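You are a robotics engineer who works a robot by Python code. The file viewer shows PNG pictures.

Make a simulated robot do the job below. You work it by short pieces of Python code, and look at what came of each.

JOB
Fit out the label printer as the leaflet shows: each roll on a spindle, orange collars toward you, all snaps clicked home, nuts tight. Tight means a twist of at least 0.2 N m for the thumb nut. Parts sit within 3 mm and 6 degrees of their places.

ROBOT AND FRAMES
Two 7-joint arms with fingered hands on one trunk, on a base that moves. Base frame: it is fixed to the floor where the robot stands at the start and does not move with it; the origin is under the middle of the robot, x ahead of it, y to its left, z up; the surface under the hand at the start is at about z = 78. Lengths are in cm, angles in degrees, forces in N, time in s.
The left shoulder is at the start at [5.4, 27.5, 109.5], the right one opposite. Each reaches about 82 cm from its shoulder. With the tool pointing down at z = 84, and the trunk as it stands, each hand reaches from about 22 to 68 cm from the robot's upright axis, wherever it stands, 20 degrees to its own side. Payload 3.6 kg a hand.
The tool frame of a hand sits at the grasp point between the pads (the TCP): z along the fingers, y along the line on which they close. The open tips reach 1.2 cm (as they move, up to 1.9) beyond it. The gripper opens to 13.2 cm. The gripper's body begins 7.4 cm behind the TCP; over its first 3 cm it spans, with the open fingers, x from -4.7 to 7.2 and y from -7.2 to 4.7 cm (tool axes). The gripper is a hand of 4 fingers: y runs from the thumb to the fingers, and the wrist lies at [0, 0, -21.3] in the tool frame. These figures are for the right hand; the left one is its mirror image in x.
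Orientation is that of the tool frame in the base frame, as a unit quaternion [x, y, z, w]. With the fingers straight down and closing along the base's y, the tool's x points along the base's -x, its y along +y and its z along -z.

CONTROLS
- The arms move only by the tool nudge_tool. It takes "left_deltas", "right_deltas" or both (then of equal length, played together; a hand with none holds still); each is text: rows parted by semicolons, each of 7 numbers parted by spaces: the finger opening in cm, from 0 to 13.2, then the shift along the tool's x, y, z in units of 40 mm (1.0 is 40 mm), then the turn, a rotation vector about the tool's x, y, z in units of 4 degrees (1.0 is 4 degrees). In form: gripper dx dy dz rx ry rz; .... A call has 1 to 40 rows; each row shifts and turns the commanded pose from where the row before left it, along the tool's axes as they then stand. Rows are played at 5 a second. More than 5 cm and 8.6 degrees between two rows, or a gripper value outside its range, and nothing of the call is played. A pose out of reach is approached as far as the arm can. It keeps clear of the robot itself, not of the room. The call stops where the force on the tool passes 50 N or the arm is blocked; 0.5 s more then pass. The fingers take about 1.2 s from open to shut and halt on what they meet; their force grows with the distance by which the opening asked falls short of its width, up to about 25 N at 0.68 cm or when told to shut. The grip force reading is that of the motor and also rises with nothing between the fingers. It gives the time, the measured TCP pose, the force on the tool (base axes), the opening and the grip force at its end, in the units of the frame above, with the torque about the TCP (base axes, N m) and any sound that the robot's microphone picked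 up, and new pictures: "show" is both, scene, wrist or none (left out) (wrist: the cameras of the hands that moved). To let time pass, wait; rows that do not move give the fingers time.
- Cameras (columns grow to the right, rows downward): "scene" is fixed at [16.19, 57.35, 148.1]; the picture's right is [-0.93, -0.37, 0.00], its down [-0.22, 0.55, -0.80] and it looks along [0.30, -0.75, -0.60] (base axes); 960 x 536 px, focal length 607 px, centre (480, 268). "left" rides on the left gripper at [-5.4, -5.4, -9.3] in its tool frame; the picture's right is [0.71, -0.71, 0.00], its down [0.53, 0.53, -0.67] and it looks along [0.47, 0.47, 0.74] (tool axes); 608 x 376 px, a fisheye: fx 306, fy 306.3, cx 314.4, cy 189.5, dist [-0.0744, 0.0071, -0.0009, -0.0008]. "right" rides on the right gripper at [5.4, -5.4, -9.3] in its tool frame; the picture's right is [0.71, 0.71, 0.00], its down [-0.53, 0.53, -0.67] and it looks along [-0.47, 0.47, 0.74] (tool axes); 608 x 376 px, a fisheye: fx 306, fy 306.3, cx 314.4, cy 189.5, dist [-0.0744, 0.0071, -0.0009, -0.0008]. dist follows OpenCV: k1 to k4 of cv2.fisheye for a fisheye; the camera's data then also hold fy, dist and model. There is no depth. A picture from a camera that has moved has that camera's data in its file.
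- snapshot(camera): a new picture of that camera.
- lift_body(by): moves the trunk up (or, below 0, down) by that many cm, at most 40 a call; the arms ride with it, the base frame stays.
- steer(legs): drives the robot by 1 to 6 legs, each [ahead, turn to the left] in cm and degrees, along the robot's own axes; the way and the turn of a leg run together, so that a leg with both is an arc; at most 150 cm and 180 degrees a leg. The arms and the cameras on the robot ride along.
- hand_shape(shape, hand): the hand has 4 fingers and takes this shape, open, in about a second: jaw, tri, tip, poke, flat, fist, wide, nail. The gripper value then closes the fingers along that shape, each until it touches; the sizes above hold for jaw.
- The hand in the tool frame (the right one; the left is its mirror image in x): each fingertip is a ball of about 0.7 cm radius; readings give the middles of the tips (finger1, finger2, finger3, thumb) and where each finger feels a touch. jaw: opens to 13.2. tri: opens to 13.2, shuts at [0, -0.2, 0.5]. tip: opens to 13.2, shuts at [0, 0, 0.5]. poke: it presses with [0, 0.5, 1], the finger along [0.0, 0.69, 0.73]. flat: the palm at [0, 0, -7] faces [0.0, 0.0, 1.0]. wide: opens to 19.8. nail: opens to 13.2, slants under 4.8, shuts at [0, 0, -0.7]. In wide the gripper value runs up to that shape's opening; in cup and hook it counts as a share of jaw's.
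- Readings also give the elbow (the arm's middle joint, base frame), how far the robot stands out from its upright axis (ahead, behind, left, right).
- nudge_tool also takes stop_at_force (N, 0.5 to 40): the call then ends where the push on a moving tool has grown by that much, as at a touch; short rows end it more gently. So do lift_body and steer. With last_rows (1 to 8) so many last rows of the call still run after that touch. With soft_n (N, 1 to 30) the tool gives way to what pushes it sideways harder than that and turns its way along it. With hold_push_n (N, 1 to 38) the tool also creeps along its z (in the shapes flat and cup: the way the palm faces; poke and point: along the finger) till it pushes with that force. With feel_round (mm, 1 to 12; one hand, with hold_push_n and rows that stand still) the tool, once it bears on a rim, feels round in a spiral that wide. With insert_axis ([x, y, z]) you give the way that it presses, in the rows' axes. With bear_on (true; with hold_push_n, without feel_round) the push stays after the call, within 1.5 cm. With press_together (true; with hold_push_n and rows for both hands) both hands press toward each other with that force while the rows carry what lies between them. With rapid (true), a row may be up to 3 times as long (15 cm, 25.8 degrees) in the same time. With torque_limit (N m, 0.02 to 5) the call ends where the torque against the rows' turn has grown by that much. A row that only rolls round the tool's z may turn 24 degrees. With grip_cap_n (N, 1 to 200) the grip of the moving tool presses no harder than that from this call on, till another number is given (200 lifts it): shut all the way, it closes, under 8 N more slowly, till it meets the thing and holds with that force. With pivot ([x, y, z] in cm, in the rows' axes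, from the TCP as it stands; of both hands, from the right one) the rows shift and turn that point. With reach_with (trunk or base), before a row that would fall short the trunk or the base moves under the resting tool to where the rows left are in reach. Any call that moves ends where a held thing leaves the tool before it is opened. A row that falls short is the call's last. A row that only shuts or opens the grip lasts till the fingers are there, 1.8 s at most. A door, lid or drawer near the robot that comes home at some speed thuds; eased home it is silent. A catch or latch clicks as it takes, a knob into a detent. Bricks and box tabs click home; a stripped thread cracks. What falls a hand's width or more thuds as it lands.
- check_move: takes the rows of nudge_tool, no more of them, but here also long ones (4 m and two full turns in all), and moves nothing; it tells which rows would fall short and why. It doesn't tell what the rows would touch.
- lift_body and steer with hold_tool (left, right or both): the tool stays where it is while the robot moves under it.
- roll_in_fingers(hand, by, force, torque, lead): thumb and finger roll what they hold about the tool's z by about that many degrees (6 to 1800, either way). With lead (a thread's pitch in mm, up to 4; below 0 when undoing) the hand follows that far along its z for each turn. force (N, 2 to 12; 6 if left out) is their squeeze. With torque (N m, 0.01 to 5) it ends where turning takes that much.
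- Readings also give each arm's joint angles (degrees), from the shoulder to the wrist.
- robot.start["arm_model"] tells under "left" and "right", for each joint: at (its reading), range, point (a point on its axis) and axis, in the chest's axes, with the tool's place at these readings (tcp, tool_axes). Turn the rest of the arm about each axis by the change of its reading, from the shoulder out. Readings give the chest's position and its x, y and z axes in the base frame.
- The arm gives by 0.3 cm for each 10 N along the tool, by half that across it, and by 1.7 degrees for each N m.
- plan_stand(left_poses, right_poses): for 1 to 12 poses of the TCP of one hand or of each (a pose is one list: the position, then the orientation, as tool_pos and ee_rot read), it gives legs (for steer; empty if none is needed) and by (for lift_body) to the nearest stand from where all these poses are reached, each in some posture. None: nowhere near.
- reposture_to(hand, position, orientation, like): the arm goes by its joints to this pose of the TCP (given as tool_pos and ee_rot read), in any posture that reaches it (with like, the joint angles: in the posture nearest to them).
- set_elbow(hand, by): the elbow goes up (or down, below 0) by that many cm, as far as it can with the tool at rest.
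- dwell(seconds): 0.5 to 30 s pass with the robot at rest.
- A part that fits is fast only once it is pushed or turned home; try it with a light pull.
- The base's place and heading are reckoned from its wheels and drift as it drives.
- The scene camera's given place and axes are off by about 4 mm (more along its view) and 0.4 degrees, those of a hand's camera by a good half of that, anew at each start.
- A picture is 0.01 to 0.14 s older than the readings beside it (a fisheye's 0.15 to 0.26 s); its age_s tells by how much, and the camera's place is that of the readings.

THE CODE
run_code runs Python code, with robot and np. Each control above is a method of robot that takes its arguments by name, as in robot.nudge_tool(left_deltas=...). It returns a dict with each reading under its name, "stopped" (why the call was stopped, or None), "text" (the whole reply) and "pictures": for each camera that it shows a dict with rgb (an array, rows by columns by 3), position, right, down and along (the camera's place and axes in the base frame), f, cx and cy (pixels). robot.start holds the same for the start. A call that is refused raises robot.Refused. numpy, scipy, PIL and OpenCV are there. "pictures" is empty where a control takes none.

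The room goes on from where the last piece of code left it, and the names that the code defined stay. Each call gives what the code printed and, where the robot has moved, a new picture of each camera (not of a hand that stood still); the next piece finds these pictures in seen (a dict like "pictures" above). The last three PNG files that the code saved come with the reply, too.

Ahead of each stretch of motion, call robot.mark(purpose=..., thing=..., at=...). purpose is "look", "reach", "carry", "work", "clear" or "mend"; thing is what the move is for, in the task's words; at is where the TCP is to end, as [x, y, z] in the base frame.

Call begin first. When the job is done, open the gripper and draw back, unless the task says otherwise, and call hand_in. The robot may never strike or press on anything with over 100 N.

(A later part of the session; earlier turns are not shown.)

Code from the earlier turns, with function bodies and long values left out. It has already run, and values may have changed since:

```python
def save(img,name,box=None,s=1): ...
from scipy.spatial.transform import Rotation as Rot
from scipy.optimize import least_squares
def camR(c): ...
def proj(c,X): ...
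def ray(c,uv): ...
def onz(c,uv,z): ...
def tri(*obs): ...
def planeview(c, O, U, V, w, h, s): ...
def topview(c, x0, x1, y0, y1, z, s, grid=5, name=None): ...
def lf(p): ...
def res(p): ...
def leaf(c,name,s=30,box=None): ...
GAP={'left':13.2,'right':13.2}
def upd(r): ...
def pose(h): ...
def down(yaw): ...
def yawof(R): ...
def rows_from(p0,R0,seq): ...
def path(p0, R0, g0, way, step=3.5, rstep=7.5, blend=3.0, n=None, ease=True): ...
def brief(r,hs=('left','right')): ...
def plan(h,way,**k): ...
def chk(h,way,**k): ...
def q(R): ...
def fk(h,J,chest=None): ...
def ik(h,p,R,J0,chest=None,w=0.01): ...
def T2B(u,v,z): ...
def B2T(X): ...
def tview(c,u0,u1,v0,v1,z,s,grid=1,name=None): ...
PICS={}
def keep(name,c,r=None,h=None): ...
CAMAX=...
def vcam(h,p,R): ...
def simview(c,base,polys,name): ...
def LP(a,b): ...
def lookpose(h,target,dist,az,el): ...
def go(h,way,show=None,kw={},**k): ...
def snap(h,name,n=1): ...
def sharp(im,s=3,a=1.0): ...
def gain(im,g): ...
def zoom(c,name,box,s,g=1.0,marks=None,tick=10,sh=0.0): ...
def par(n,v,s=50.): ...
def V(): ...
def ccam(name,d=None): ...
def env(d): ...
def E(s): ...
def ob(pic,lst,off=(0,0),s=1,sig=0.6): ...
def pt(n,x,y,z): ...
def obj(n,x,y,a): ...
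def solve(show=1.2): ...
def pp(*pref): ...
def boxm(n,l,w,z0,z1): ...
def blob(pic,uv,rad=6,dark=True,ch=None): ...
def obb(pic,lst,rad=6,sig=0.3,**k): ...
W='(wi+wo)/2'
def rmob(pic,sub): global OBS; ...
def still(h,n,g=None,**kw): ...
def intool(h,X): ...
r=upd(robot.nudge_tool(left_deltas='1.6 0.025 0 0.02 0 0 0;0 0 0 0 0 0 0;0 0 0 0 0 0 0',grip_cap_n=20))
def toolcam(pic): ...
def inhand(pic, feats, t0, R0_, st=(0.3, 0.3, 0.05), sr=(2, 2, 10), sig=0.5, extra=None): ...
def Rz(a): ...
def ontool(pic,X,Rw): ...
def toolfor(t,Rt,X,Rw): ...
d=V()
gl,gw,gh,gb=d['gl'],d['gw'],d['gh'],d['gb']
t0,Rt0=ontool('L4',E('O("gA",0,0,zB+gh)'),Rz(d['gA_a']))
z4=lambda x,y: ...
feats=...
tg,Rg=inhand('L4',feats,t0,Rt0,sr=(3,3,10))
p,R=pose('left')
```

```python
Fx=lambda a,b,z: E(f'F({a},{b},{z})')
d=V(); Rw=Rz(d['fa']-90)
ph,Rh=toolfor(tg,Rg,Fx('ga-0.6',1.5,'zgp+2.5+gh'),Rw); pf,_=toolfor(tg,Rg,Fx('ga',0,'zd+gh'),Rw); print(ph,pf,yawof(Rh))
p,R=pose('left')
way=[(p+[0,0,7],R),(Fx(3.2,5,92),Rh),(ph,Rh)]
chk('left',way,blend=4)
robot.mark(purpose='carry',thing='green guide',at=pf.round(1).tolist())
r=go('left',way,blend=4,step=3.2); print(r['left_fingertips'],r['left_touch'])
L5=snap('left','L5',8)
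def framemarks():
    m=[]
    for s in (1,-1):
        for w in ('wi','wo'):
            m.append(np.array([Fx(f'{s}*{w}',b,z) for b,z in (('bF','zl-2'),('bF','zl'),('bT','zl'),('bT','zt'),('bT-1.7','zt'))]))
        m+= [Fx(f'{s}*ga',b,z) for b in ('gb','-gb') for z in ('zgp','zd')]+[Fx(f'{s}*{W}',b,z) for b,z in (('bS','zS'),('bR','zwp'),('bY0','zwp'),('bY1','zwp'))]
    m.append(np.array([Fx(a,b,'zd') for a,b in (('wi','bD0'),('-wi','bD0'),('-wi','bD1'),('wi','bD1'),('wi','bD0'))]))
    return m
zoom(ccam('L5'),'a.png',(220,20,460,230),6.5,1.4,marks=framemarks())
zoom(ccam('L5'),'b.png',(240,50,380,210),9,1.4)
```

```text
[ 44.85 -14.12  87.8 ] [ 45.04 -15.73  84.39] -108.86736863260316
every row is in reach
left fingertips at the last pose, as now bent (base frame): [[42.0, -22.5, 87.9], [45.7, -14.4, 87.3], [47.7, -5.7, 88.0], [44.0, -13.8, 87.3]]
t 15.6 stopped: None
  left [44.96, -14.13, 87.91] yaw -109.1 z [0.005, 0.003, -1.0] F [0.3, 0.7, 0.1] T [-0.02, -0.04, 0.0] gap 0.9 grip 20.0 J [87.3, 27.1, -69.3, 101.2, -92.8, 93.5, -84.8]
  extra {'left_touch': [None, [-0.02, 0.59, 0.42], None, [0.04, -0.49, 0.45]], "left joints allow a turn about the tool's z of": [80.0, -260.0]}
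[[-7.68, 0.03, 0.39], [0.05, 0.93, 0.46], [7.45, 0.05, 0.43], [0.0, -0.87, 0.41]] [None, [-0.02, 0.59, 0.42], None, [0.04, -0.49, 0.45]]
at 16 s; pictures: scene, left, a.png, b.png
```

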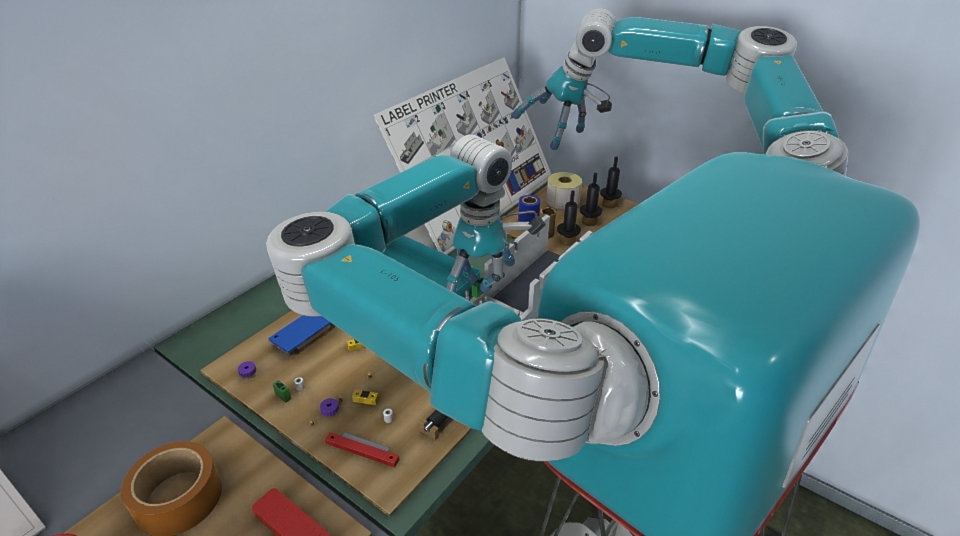

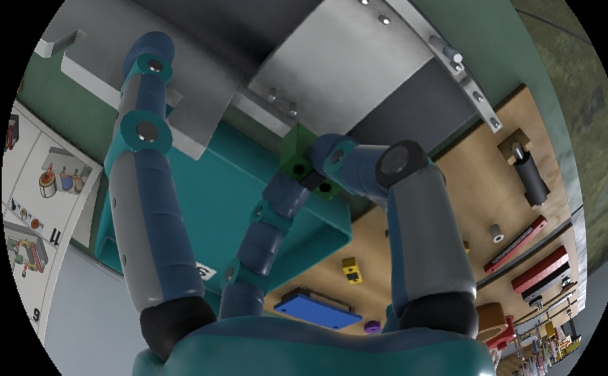

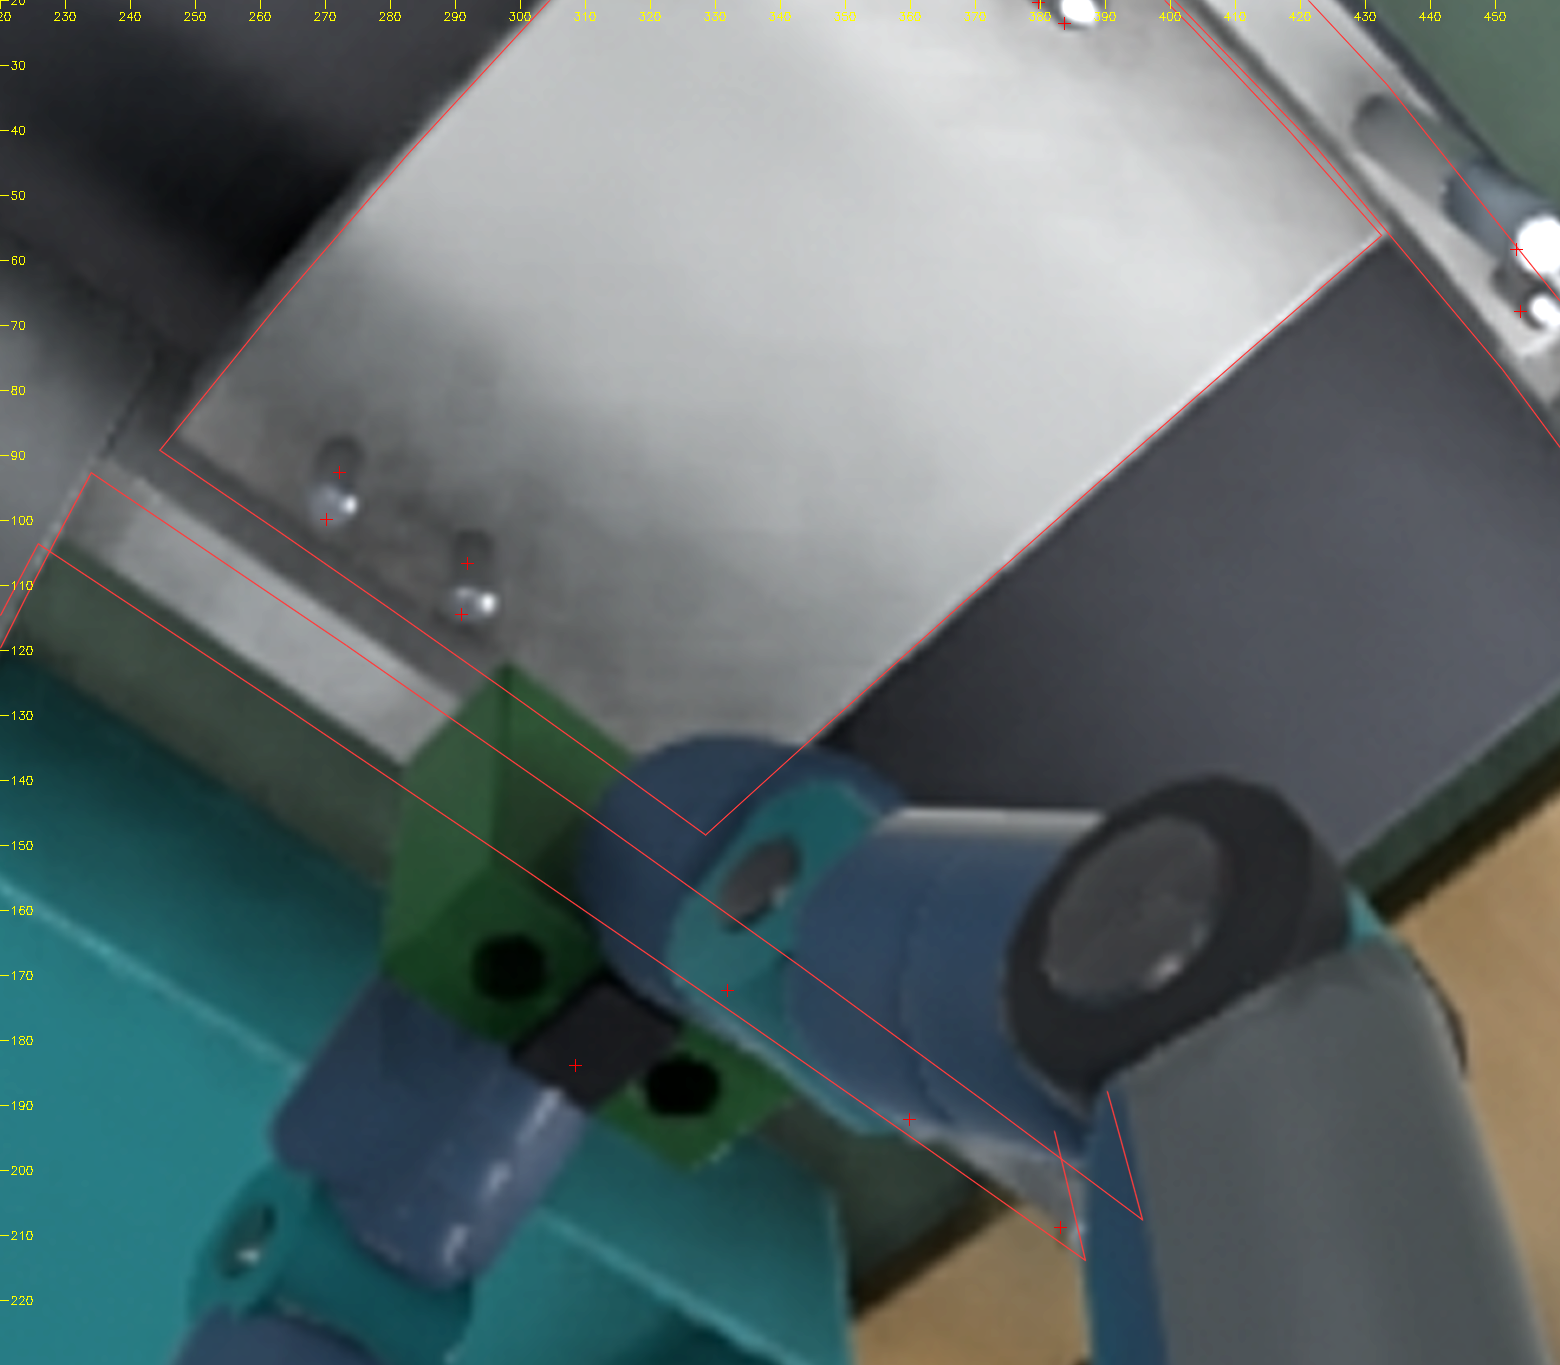

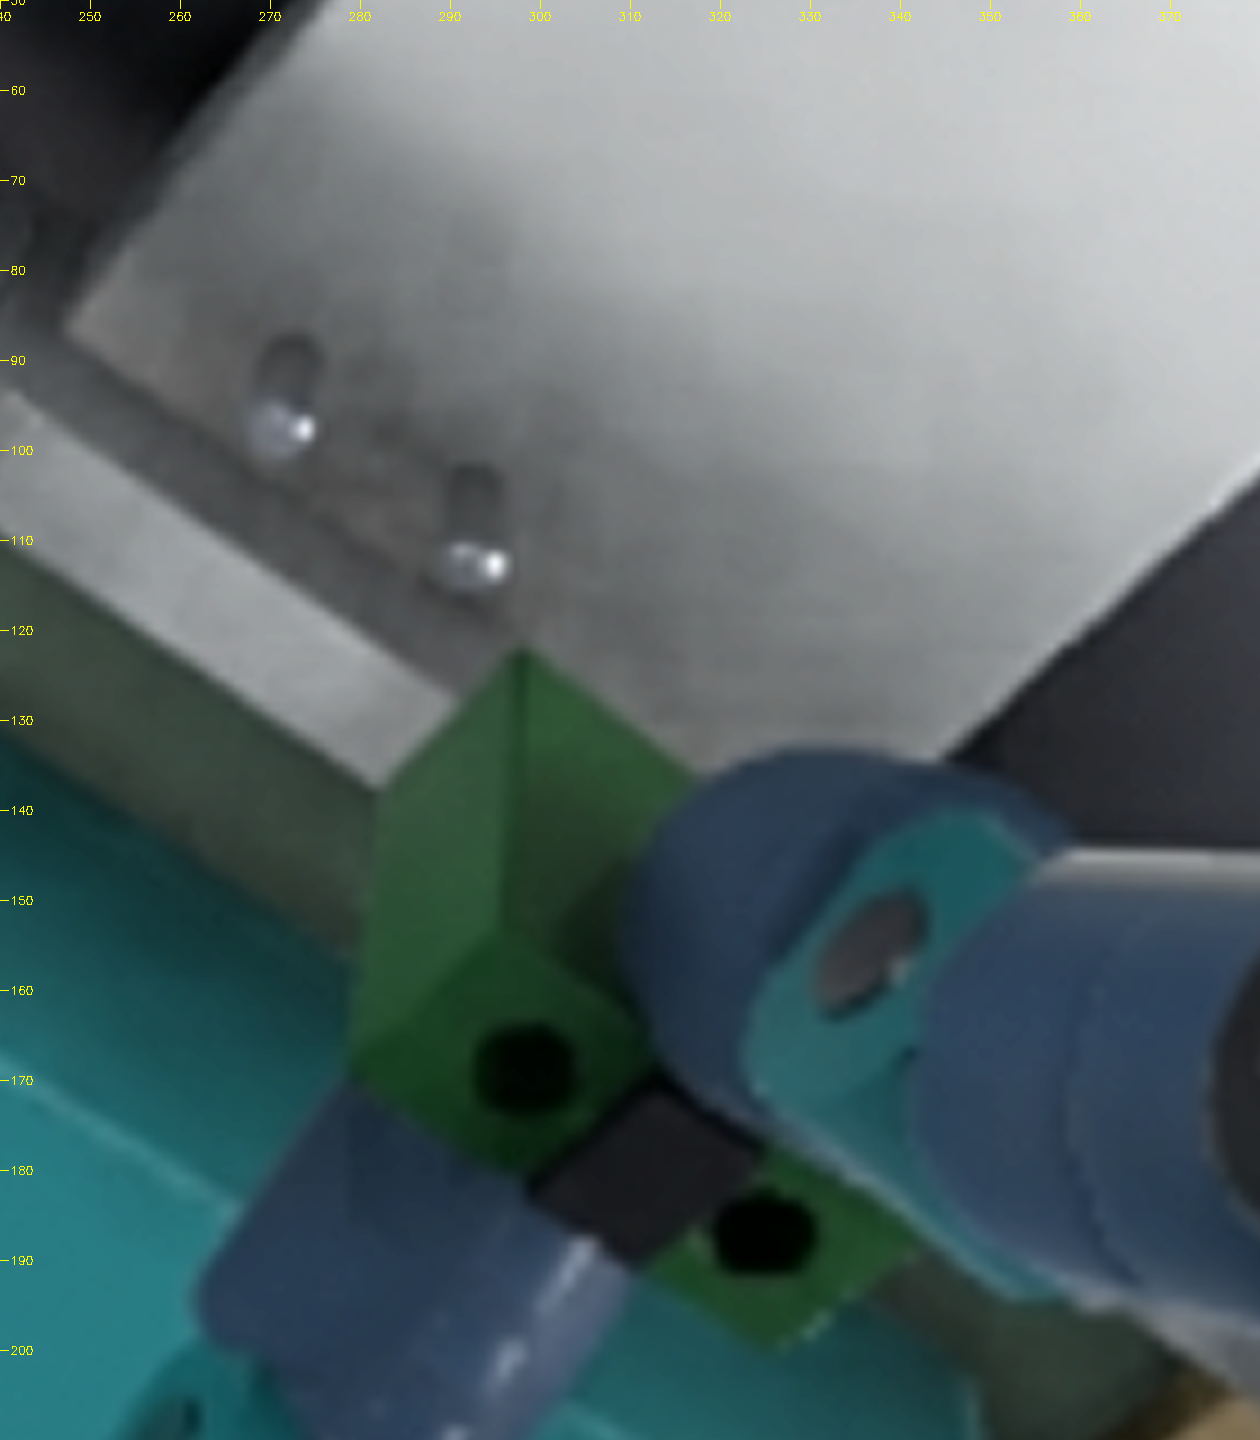

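```python
zoom(ccam('L5'),'a.png',(345,0,520,145),8,1.1)
zoom(ccam('L5'),'b.png',(20,10,260,175),6,1.4)
zoom(ccam('L5'),'c.png',(255,78,310,130),20,2.0,tick=5)
```

```text
at 16 s; pictures: a.png, b.png, c.png
```

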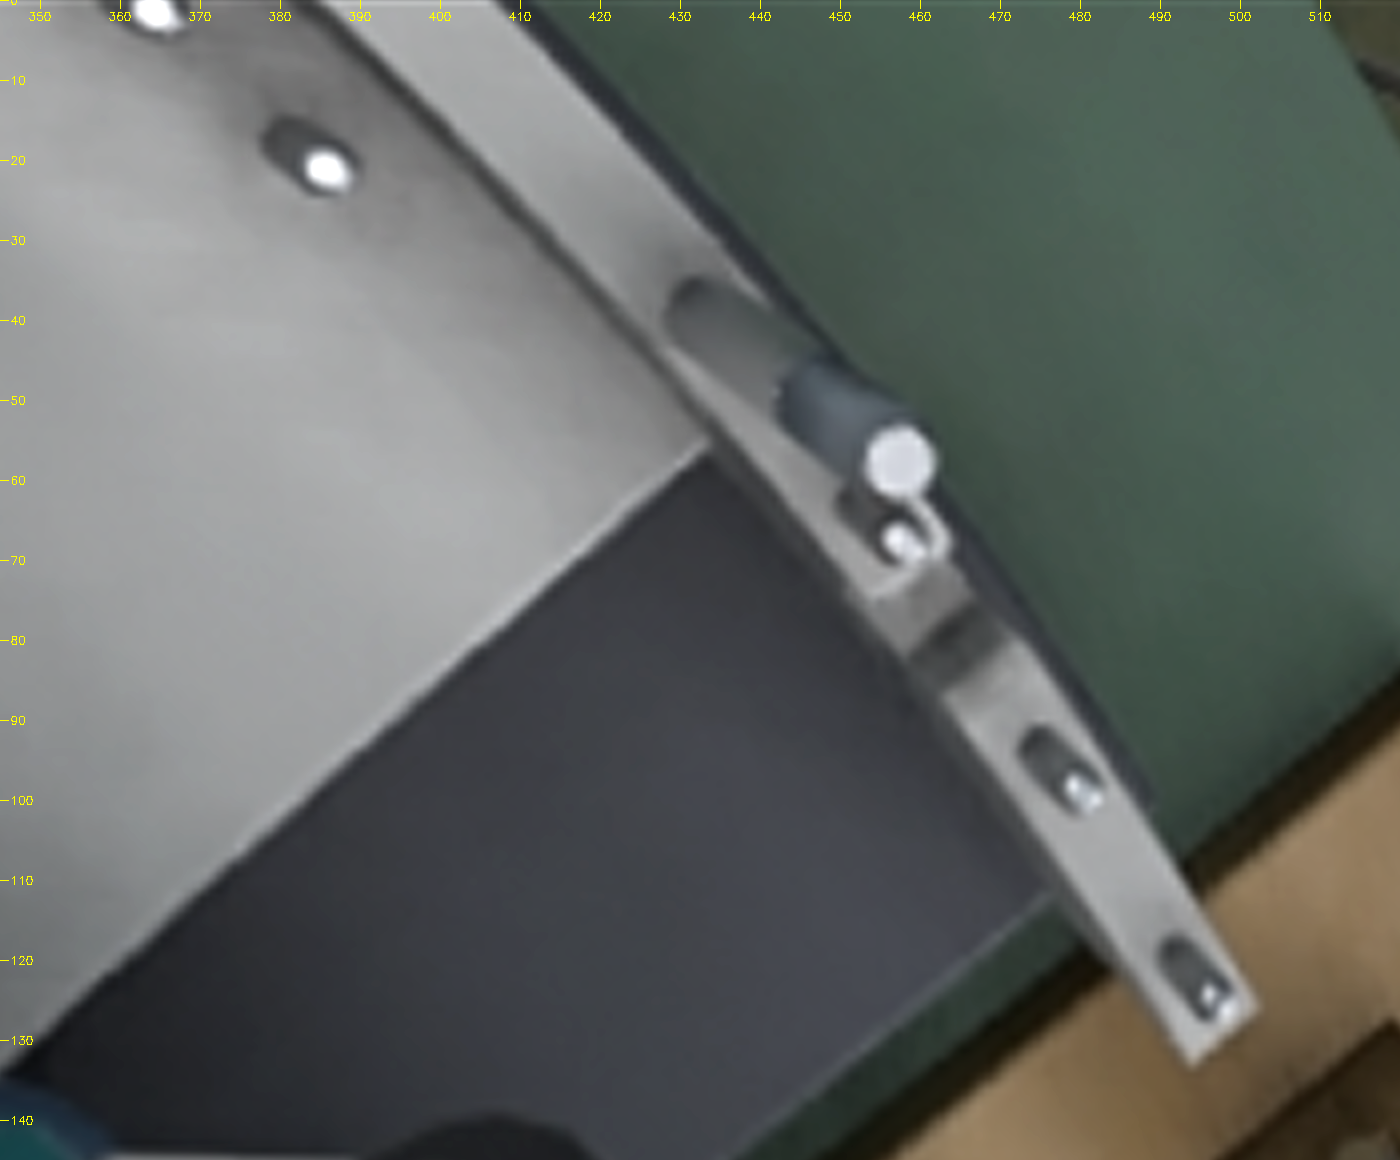

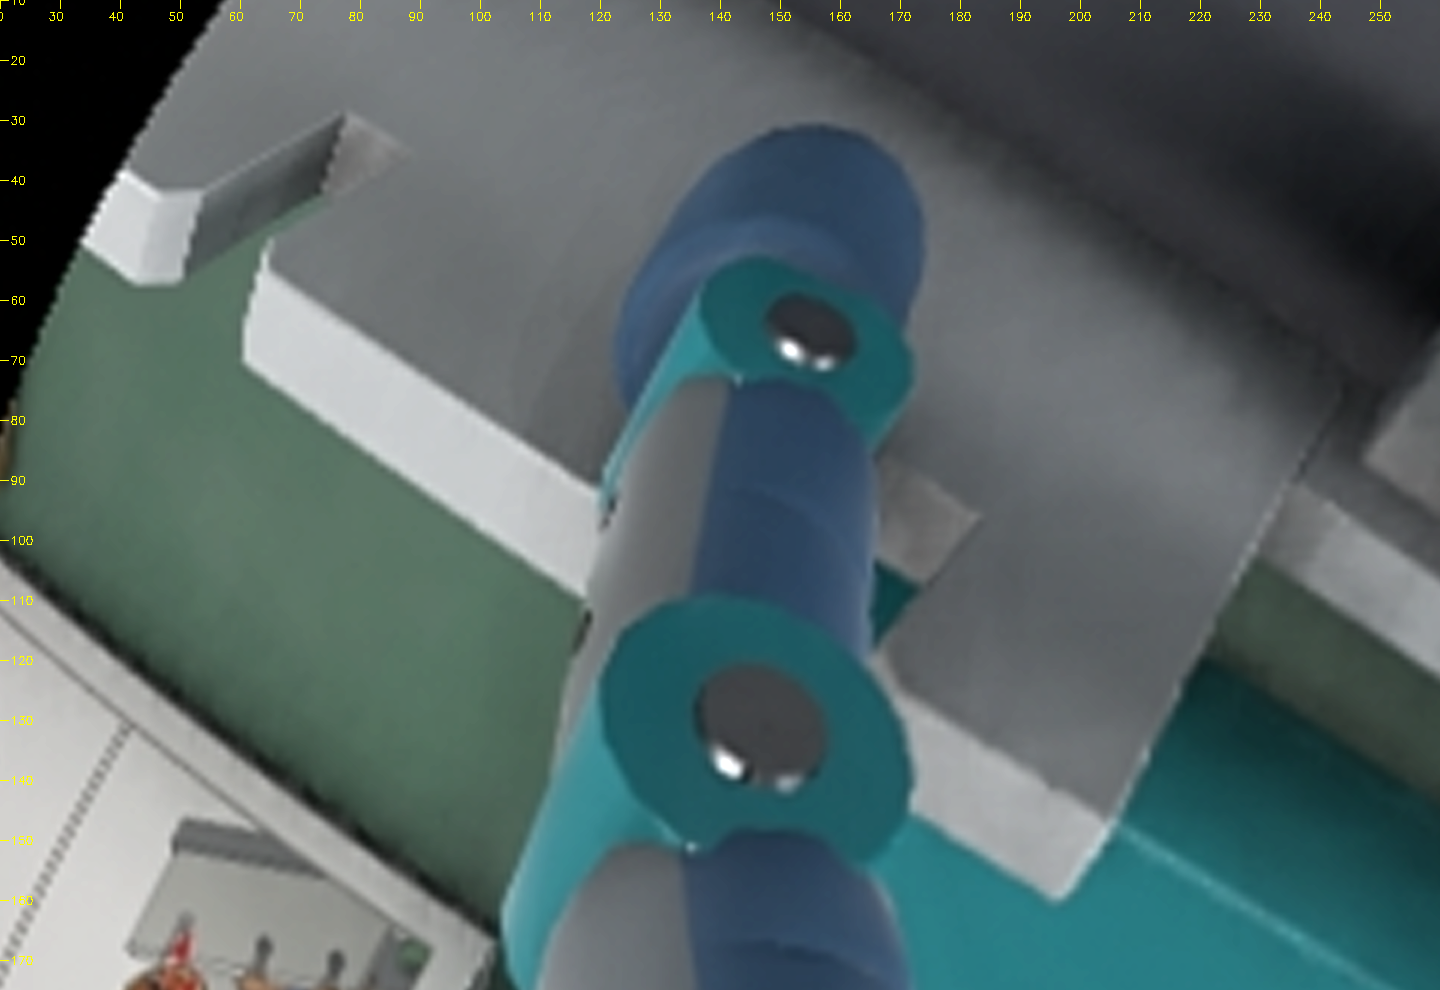

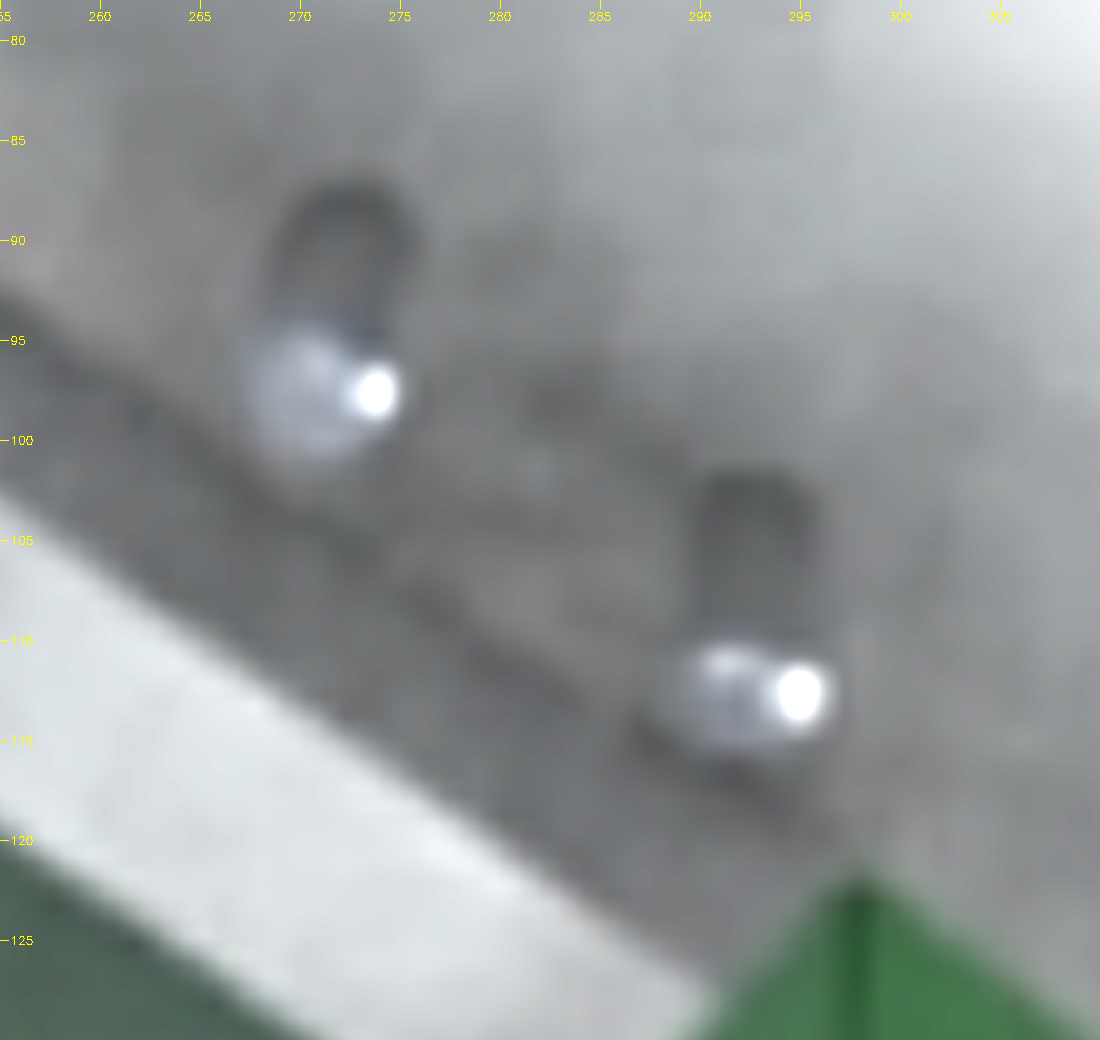

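```python
def loose(*pics,s=0.04):
    for n in pics:
        for k in 'xyz': par(n+'_d'+k,0,s)
loose('L1','L2','L3','L5','L0','R0')
par('bs1',-4.7,2);par('bs2',-10.6,2);par('bs3',-17.9,2);par('sw',0.4,0.3);par('zs1',86.5,2);par('zs2',86,2);par('zs3',85.5,2);par('zS2',86.0,1);par('nw',0.4,0.3)
ob('L5',[('F(ga,-gb,zd)',(272.3,89.9)),('F(ga,gb,zd)',(292.7,104.4)),('F(ga,-gb,zgp)',(271.1,97.8)),('F(ga,gb,zgp)',(292.3,113.0))],sig=0.4)
ob('L5',[('F(wi,bD1,zd)',(247.3,86.6))])
ob('L5',[('F(-ga,gb,zgp)',(328,170)),('F(-ga,gb,zd)',(293,146)),('F(-ga,-gb,zgp)',(157,10)),(f'F(-{W},bS,zS2)',(900,460)),(f'F(-{W},bS,zl)',(700,312)),(f'F(-{W},bY1,zwp)',(902,537)),(f'F(-{W},bY0,zwp)',(1078,786)),(f'F(-{W},bY0,zl)',(1043,750)),(f'F(-{W},bR,zwp)',(1210,996)),(f'F(-{W},bR,zl)',(1184,958)),
 ('F(-wi,bF,zl)',(1190,1067)),('F(-wo,bF,zl)',(1262,1010)),('F(-wi,bD0,zd)',(710,448)),('F(-wi,(bY0+bY1)/2+nw,zl)',(943,695)),('F(-wo,(bY0+bY1)/2+nw,zl)',(1020,637))],(345,0),8)
ob('L5',[('F(wi,bT,zt)',(1117,826)),('F(wo,bT,zt)',(1059,904)),('F(wi,bs1+sw,zs1)',(982,517)),('F(wi,bs2+sw,zs2)',(406,153)),('F(wi,bs2-sw,zs2)',(347,113))],(20,10),6)
solve(); pp('f','w','z','b','g','left','L','sw','nw')
d=V(); gl,gw,gh,gb=d['gl'],d['gw'],d['gh'],d['gb']
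t0,Rt0=ontool('L4',E('O("gA",0,0,zB+gh)'),Rz(d['gA_a']))
z5=lambda x,y:(240+x/9,50+y/9)
feats=[((gb,0,0),blob('L5',z5(524,1068),8.5)[0],0.3),((-gb,0,0),blob('L5',z5(764,1233),8)[0],0.4),((gl,-gw,-gh),(297.9,121.3),0.4),((-gl,gw,0),z5(772,1355),0.6),((gl,gw,0),z5(347,1078),0.8),((gl,gw,-gh),z5(378,792),0.6),((gl,-gw,0),z5(498,928),0.8)]
tg,Rg=inhand('L5',feats,t0+[0,0,-0.03],Rt0,sr=(3,3,10))
print(tg+Rg.apply([0,0,-gh]))
pf,Rf=toolfor(tg,Rg,Fx('ga',0,'zd+gh'),Rz(d['fa']-90)); print(pf,yawof(Rf),Rf.apply([0,0,1]))
```

```text
rms 0.37 n 202
    L1 F(-(wi+wo)/2,bS,zS) [1.2 0.4]
    L1 F(-(wi+wo)/2,bY0,zwp) [-0.1  1.4]
    L1 F(-(wi+wo)/2,bY1,zwp) [0.1 1.2]
    L5 F(ga,-gb,zd) [0.9 0.2]
    L5 F(-wi,bD0,zd) [ 1.  -1.2]
    R0 F(-(wi+wo)/2,bY0,zwp) [0.4 1.6]
    R0 F((wi+wo)/2,bY0,zwp) [0.3 1.2]
left_tx=0.17±0.06; left_rx=-0.04±0.11; left_ty=-0.00±0.10; left_ry=0.03±0.10; left_tz=0.06±0.10; left_rz=0.12±0.10; fx=41.73±0.05; fy=-14.81±0.05; fa=-15.19±0.12; wi=4.13±0.02; wo=4.93±0.02; zl=83.03±0.14; zd=81.95±0.14; zt=88.21±0.14; bF=10.33±0.04; bD0=4.15±0.04; bD1=-1.94±0.03; bT=-2.42±0.02; bS=2.91±0.03; zS=85.76±0.14; ga=3.39±0.01; gb=0.69±0.01; zgp=82.94±0.14; bR=9.33±0.04; bY0=7.06±0.03; bY1=4.69±0.03; zwp=83.53±0.14; zB=78.98±0.14; gA_x=63.23±0.06; gA_y=5.34±0.06; gA_a=-89.65±0.42; gB_x=66.02±0.07; gB_y=12.18±0.07; gB_a=-17.88±0.73; gl=1.27±0.01; gw=0.54±0.01; gh=2.29±0.03; bp_x=72.32±0.10; bp_y=-1.02±0.06; bp_a=74.67±0.35; zP=80.83±0.15; L1_dx=-0.01±0.04; L1_dy=0.00±0.04; L1_dz=0.02±0.04; L2_dx=-0.01±0.03; L2_dy=0.02±0.03; L2_dz=-0.01±0.03; L3_dx=-0.00±0.03; L3_dy=-0.02±0.03; L3_dz=0.01±0.03; L5_dx=0.02±0.04; L5_dy=-0.01±0.04; L5_dz=-0.02±0.03; L0_dx=-0.00±0.04; L0_dy=-0.01±0.04; L0_dz=-0.01±0.03; bs1=-4.74±0.04; bs2=-10.75±0.05; bs3=-17.90±2.00; sw=0.41±0.03; zs1=86.10±0.14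; zs2=86.13±0.14; zs3=85.50±2.00; zS2=85.95±0.15; nw=0.31±0.04
in hand t [0.2  0.04 0.14] d [0.16 0.07 0.02] drot [ 0.07 -0.85  4.85] sig [0.02 0.02 0.04 0.55 0.5  0.59] res [[-0.2, 0.0], [0.5, 0.2], [-0.2, 0.3], [-0.1, -0.1], [-0.5, -0.2], [0.1, -0.7], [0.6, -0.5]]
[0.16 0.03 2.43]
[ 44.91 -15.88  84.38] -108.07500505130189 [ 0.01  0.02 -1.  ]
at 16 s; pictures: none, as the robot has not moved
```

```python
def azof(R): v=R.apply([1,0,0]); return np.degrees(np.arctan2(v[1],v[0]))
def place_pose(t,Rt,loc,X,az):
    # vertical hand; part-local point loc goes to X, part x axis to azimuth az
    R=down(0); R=down(az-azof(R*Rt)); return np.array(X)-R.apply(t+Rt.apply(loc)),R
pf,Rf=place_pose(tg,Rg,[0,0,-gh],Fx('ga',0,'zd'),d['fa']-90); print(pf,yawof(Rf))
r=go('left',[(pf+[0,0,2.0],Rf),(pf+[0,0,1.5],Rf)],step=1.0,blend=0.4)
L6=snap('left','L6',8)
def heldmarks(h,t,Rt,pts,pic=None):
    p,R=pose(h); return p+R.apply(t+Rt.apply(np.array(pts,float)))
def boxpts(l,w,z0,z1):
    c=[(l,w),(l,-w),(-l,-w),(-l,w),(l,w)]
    return [[(a,b,z) for a,b in c] for z in (z0,z1)]+[[(a,b,z0),(a,b,z1)] for a,b in c[:4]]
zoom(ccam('L6'),'a.png',(235,70,375,210),9,1.7,marks=framemarks()+[heldmarks('left',tg,Rg,b) for b in boxpts(gl,gw,-gh,0)])
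p,R=pose('left'); print('err',pf-p,yawof(Rf)-yawof(R), 'bottom err',Fx('ga',0,'zd')-heldmarks('left',tg,Rg,[0,0,-gh]))
```

```text
[ 44.92 -15.84  84.39] -108.07544542037192
t 16.9 stopped: None
  left [44.74, -15.86, 85.71] yaw -108.1 z [0.0, 0.003, -1.0] F [0.3, 0.4, -0.3] T [-0.02, 0.03, -0.05] gap 0.9 grip 20.2 J [86.4, 23.7, -71.1, 97.0, -94.9, 91.8, -84.9]
  extra {'left_touch': [None, [0.01, 0.59, 0.4], None, [-0.01, -0.53, 0.48]], "left joints allow a turn about the tool's z of": [80.0, -260.0]}
err [ 0.18  0.02 -1.32] -0.003793590588600182 bottom err [ 0.18  0.01 -1.32]
at 17 s; pictures: scene, left, a.png
```

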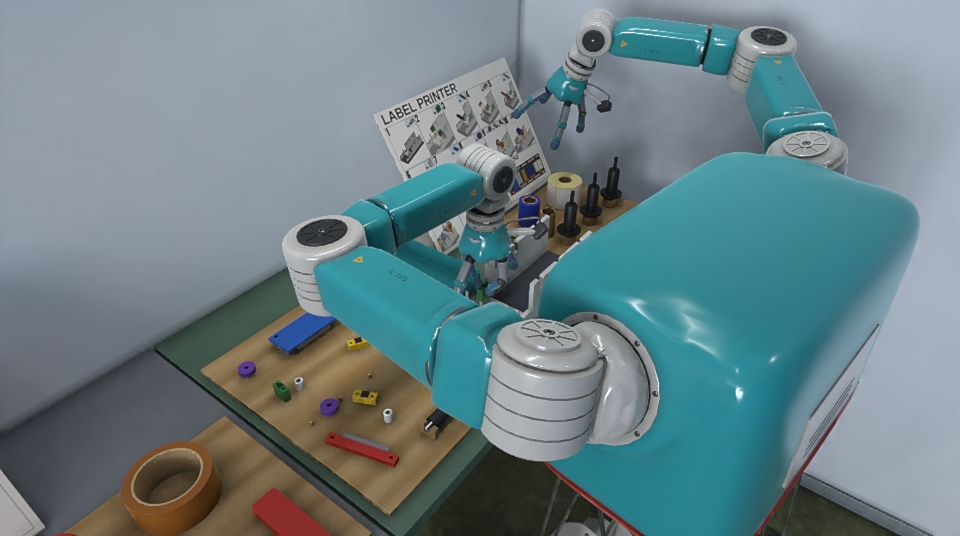

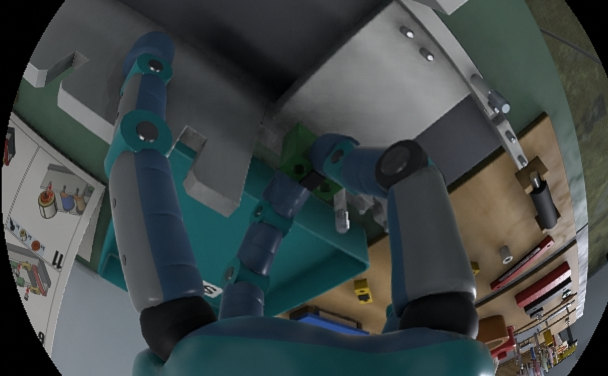

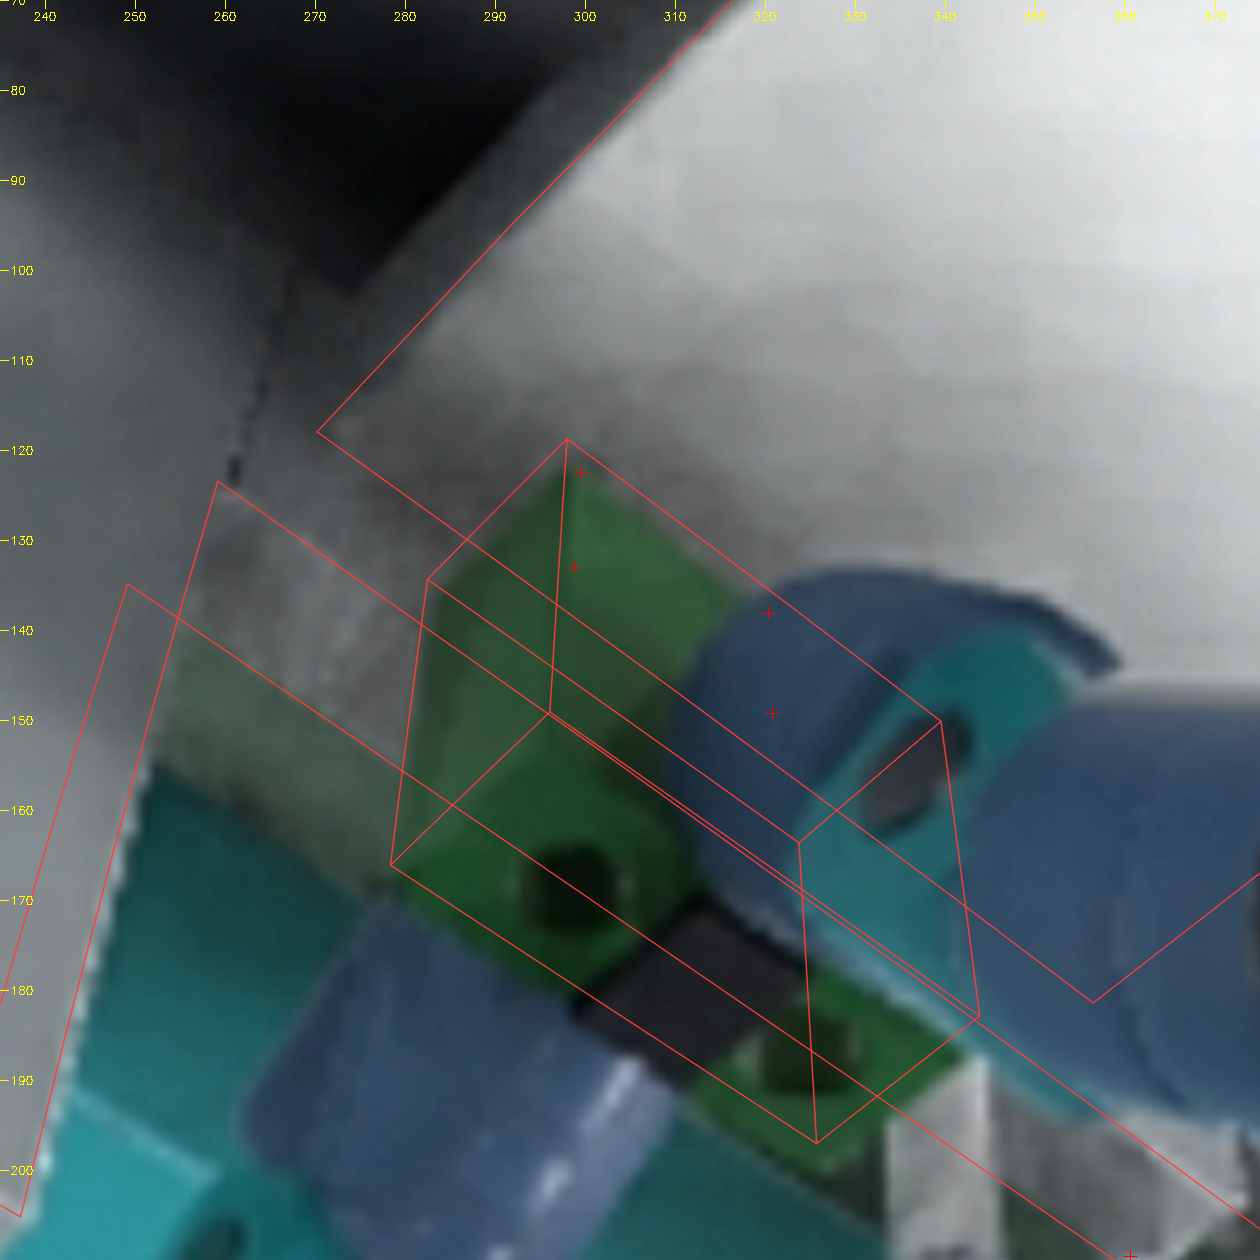

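```python
for n,c in PICS.items():
    if 'hand' in c:
        R=Rot.from_quat(c['tq']); M=R.inv().as_matrix()@camR(c)
        print(n,R.inv().apply(c['position']-c['tp']).round(2),np.degrees(Rot.from_matrix(M@np.linalg.inv(CAMAX[c['hand']].T)).as_rotvec()).round(2))
for i in range(3):
    r=robot.snapshot(camera='left'); c=r['pictures']['left']; print(list(r.keys()),c['position'],np.round(c['along'],4).tolist(),r['text'][:200])
```

```text
R0 [ 5.39 -5.44 -9.5 ] [-0.02  0.02 -0.02]
L0 [-5.38 -5.39 -9.35] [-0.06 -0.11 -0.08]
R1 [ 5.49 -5.3  -9.35] [-0.11 -0.02  0.15]
L1 [-5.4  -5.32 -9.39] [-0.15 -0.07  0.01]
R2 [ 5.3  -5.39 -9.51] [-0.1  -0.08 -0.07]
L1b [-5.4  -5.31 -9.4 ] [-0.16 -0.07  0.02]
L2 [-5.45 -5.49 -9.25] [-0.02  0.06 -0.01]
L3 [-5.44 -5.4  -9.41] [-0.02  0.18 -0.05]
L4 [-5.52 -5.4  -9.25] [-0.23  0.17 -0.06]
L5 [-5.37 -5.4  -9.19] [ 0.01  0.19 -0.12]
L6 [-5.33 -5.37 -9.29] [-0.17  0.21 -0.07]
['stopped', 'text', 'taken', 'pictures'] [ 37.98 -19.29  94.99] [0.5976, 0.3067, -0.7409] taken
['stopped', 'text', 'taken', 'pictures'] [ 37.98 -19.29  94.99] [0.5976, 0.3067, -0.7409] taken
['stopped', 'text', 'taken', 'pictures'] [ 37.98 -19.29  94.99] [0.5976, 0.3067, -0.7409] taken
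at 17 s; pictures: none, as the robot has not moved
```

```python
s42,c42=np.sin(np.radians(42)),np.cos(np.radians(42)); h2=np.sqrt(.5)
CAMAX={'right':np.array([[h2,h2,0],[-h2*c42,h2*c42,-s42],[-h2*s42,h2*s42,c42]]),'left':np.array([[h2,-h2,0],[h2*c42,h2*c42,-s42],[h2*s42,h2*s42,c42]])}
cam_t={'right':np.array([5.4,-5.4,-9.33]),'left':np.array([-5.4,-5.4,-9.33])}
def toolof(c,h):
    R=Rot.from_matrix(camR(c)@CAMAX[h]); return np.array(c['position'])-R.apply(cam_t[h]),R
def keep(name,c,r=None,h=None):
    c=dict(c)
    if h: p,R=toolof(c,h); c['tp']=p; c['tq']=R.as_quat(); c['hand']=h
    PICS[name]=c; return c
for n,c in list(PICS.items()):
    if 'hand' in c: keep(n,c,h=c['hand']); c=PICS[n]; print(n,c['tp'],round(yawof(Rot.from_quat(c['tq'])),2),Rot.from_quat(c['tq']).apply([0,0,1]).round(4).tolist())
def pose(h):
    return toolof(robot.snapshot(camera=h)['pictures'][h],h)
def brief(r,hs=('left','right')):
    print('t',r.get('time'),'stopped:',r.get('stopped'))
    for h in hs:
        p,R=pose(h)
        print(' ',h,p.round(2).tolist(),'yaw %.2f'%yawof(R),'z',np.round(R.apply([0,0,1]),3).tolist(),'F',r.get(h+'_mean force',r[h+'_contact_force']),'T',r[h+'_ft_torque'],'gap',r[h+'_finger_gap'],'grip',r[h+'_finger_force'],'J',r[h+'_joint angles'])
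    ex={k:v for k,v in r.items() if k not in robot.start and k not in('pictures',) and 'mean force' not in k and 'allow a turn' not in k}
    if ex: print('  extra',ex)
def heldmarks(h,t,Rt,pts,pic=None):
    c=PICS[pic]; return c['tp']+Rot.from_quat(c['tq']).apply(t+Rt.apply(np.array(pts,float)))
t0,Rt0=ontool('L4',E('O("gA",0,0,zB+gh)'),Rz(d['gA_a']))
tg,Rg=inhand('L5',feats,t0+[0,0,-0.03],Rt0,sr=(3,3,10))
pf,Rf=place_pose(tg,Rg,[0,0,-gh],Fx('ga',0,'zd'),d['fa']-90); p,R=pose('left'); print(pf,pf-p,yawof(Rf)-yawof(R))
zoom(ccam('L6'),'a.png',(235,0,535,240),5,1.3,marks=framemarks()+[heldmarks('left',tg,Rg,b,'L6') for b in boxpts(gl,gw,-gh,0)])
```

```text
R0 [ 37.41 -32.84 113.63] 0.02 [-0.0045, -0.0017, -1.0]
L0 [ 41.84  -2.13 100.49] 0.08 [0.0021, -0.0011, -1.0]
R1 [ 29.41 -45.05 113.53] -23.58 [-0.0017, 0.0006, -1.0]
L1 [ 45.83 -18.63 100.48] -23.66 [-0.0006, -0.0001, -1.0]
R2 [ 47.63 -59.92  97.3 ] -57.19 [0.3953, -0.108, -0.9122]
L1b [ 45.83 -18.63 100.48] -23.67 [-0.0006, 0.0, -1.0]
L2 [62.96  5.17 86.96] -97.7 [-0.0008, -0.0052, -1.0]
L3 [63.15  5.09 81.55] -97.33 [-0.0014, 0.0041, -1.0]
L4 [63.25  5.18 81.36] -97.32 [0.0021, 0.0034, -1.0]
L5 [ 44.95 -14.07  87.76] -108.93 [0.0031, 0.0053, -1.0]
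L6 [ 44.8  -15.79  85.69] -108.0 [0.0018, 0.004, -1.0]
in hand t [0.19 0.1  0.05] d [ 0.03  0.15 -0.01] drot [-0.   -1.02  4.89] sig [0.02 0.03 0.04 0.55 0.51 0.6 ] res [[-0.2, 0.0], [0.4, 0.1], [-0.1, 0.4], [-0.2, -0.4], [-0.3, -0.2], [0.2, -0.7], [0.6, -0.4]]
[ 44.87 -15.8   84.29] [ 0.07 -0.01 -1.39] 0.029453427252789766
at 17 s; pictures: a.png
```

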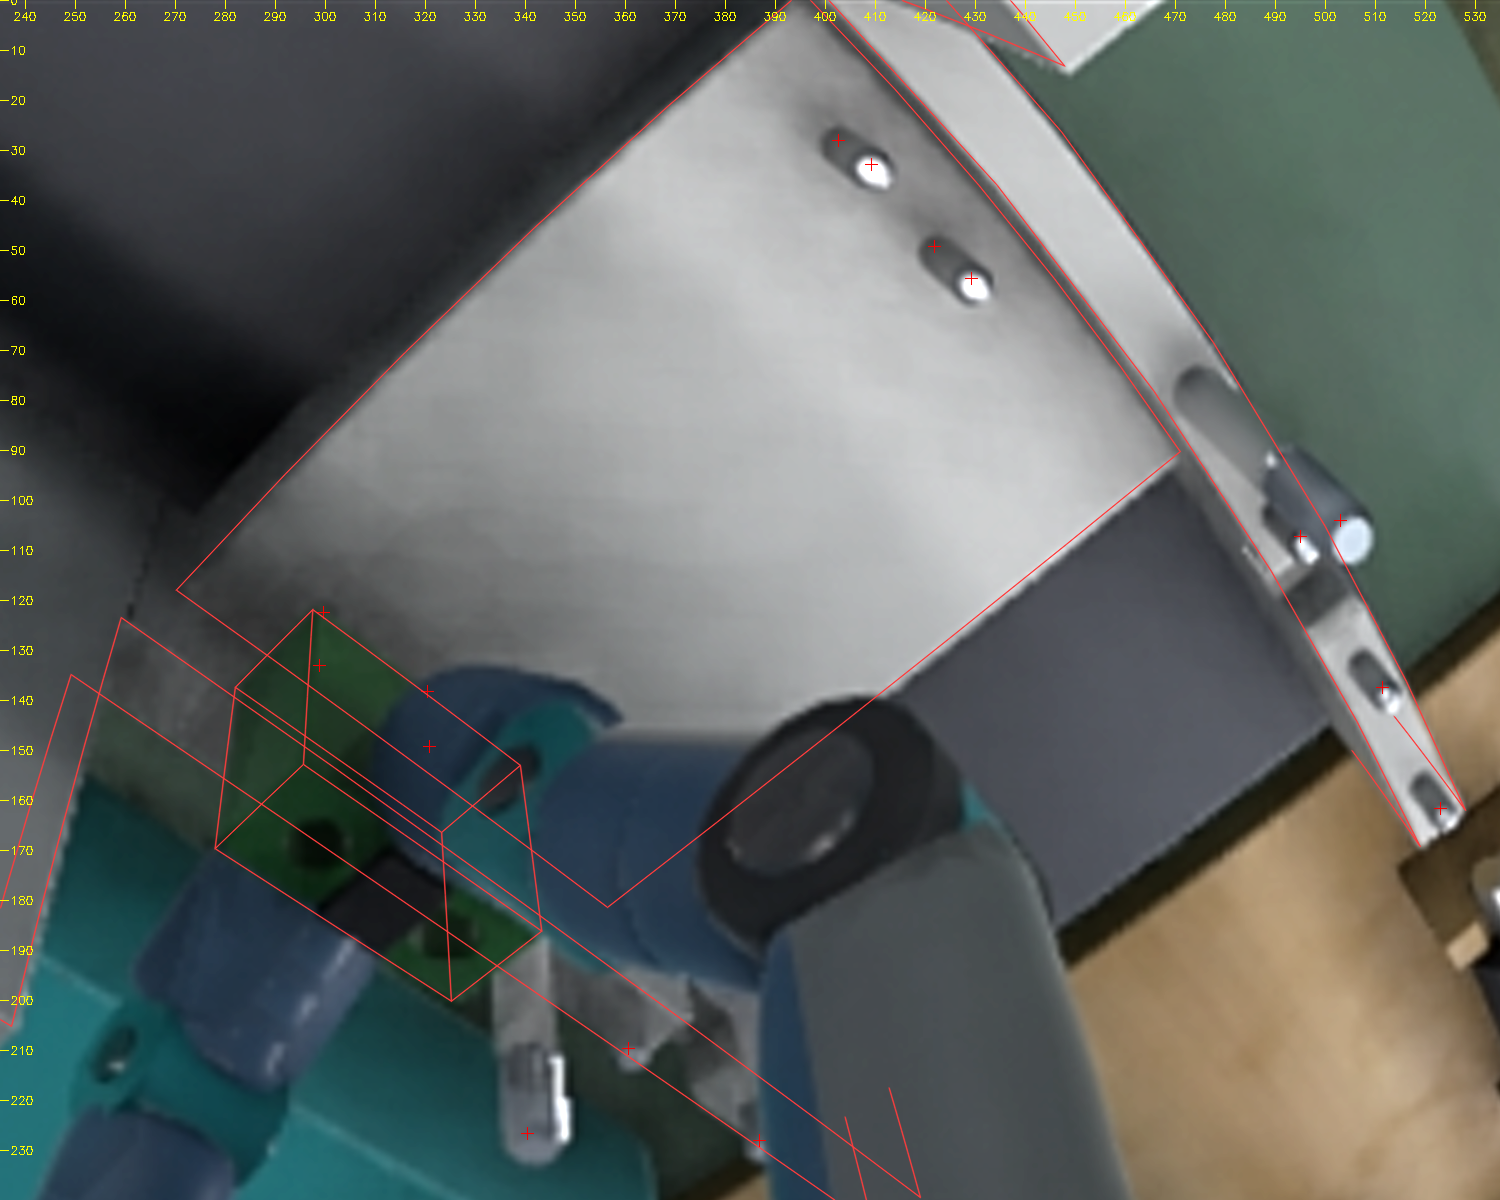

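```python
loose('L6')
ob('L6',[('F(-ga,-gb,zgp)',(874,170)),('F(-ga,gb,zgp)',(974,285)),('F(-ga,-gb,zd)',(840,146)),('F(-ga,gb,zd)',(937,253)),(f'F(-{W},bS,zS2)',(1353,540)),(f'F({W},bS,zS2)',(536,1143)),('F(-wo,bT,zt)',(1068,75)),('F(-wi,bD0,zd)',(1179,455)),('F(-wi,bF,zl)',(1421,848)),('F(-wo,bF,zl)',(1466,810))],(235,0),5)
solve(); pp('f','zd','zB','left','L6','L5')
d=V(); t0,Rt0=ontool('L4',E('O("gA",0,0,zB+gh)'),Rz(d['gA_a']))
tg,Rg=inhand('L5',feats,t0+[0,0,-0.03],Rt0,sr=(3,3,10))
X=Fx('ga',0,'zd')-[d['L6_dx'],d['L6_dy'],d['L6_dz']]
pf,Rf=place_pose(tg,Rg,[0,0,-gh],X,d['fa']-90); p,R=pose('left'); print(pf,pf-p)
robot.mark(purpose='work',thing='green guide',at=pf.round(1).tolist())
seq=[(pf+[0,0,z],Rf,0) for z in (1.35,1.2,1.0,0.8,0.6,0.4,0.2,0.0)]
r=upd(robot.nudge_tool(left_deltas=rows_from(p,R,seq),stop_at_force=5)); brief(r,('left',)); print(pf-pose('left')[0])
```

```text
rms 1.24 n 212
    L1 F(-(wi+wo)/2,bY0,zwp) [-0.   1.3]
    L5 F(ga,-gb,zd) [0.9 0.2]
    L5 F(-wi,bD0,zd) [ 1.  -1.5]
    L6 F(-wo,bT,zt) [ 19.3 -14.8]
    R0 F(-(wi+wo)/2,bY0,zwp) [0.3 1.6]
    R0 F((wi+wo)/2,bY0,zwp) [0.4 1.2]
left_tx=0.20±0.06; left_rx=-0.20±0.11; left_ty=-0.04±0.10; left_ry=-0.06±0.10; left_tz=0.02±0.10; left_rz=0.11±0.09; fx=41.74±0.05; fy=-14.78±0.05; fa=-15.11±0.12; zd=81.94±0.14; zB=79.04±0.14; L5_dx=0.04±0.03; L5_dy=0.03±0.03; L5_dz=-0.04±0.03; L6_dx=-0.03±0.03; L6_dy=-0.06±0.04; L6_dz=0.07±0.04
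in hand t [0.2  0.07 0.01] d [0.05 0.14 0.  ] drot [-0.22 -0.89  4.9 ] sig [0.02 0.03 0.04 0.55 0.5  0.6 ] res [[-0.2, 0.0], [0.4, 0.2], [-0.1, 0.4], [-0.2, -0.3], [-0.4, -0.2], [0.2, -0.7], [0.6, -0.4]]
[ 44.94 -15.73  84.18] [ 0.14  0.06 -1.51]
t 18.5 stopped: stopped in row 5 (left hand): the force on the tool changed by as much as was asked; the commanded pose now lies on the row's line, as far along as the tool got
  left [44.97, -15.83, 85.23] yaw -107.48 z [-0.007, 0.001, -1.0] F [0.6, -0.2, 0.3] T [-0.01, -0.04, 0.0] gap 0.91 grip 20.4 J [85.9, 23.8, -71.2, 96.8, -95.0, 91.3, -84.8]
  extra {'left_touch': [None, [0.01, 0.6, 0.32], None, [-0.06, -0.51, 0.38]], 'stopped in row 5 (left hand)': "the force on the tool changed by as much as was asked; the commanded pose now lies on the row's line, as far along as the tool got"}
[-0.03  0.11 -1.05]
at 18 s; pictures: scene, left
```

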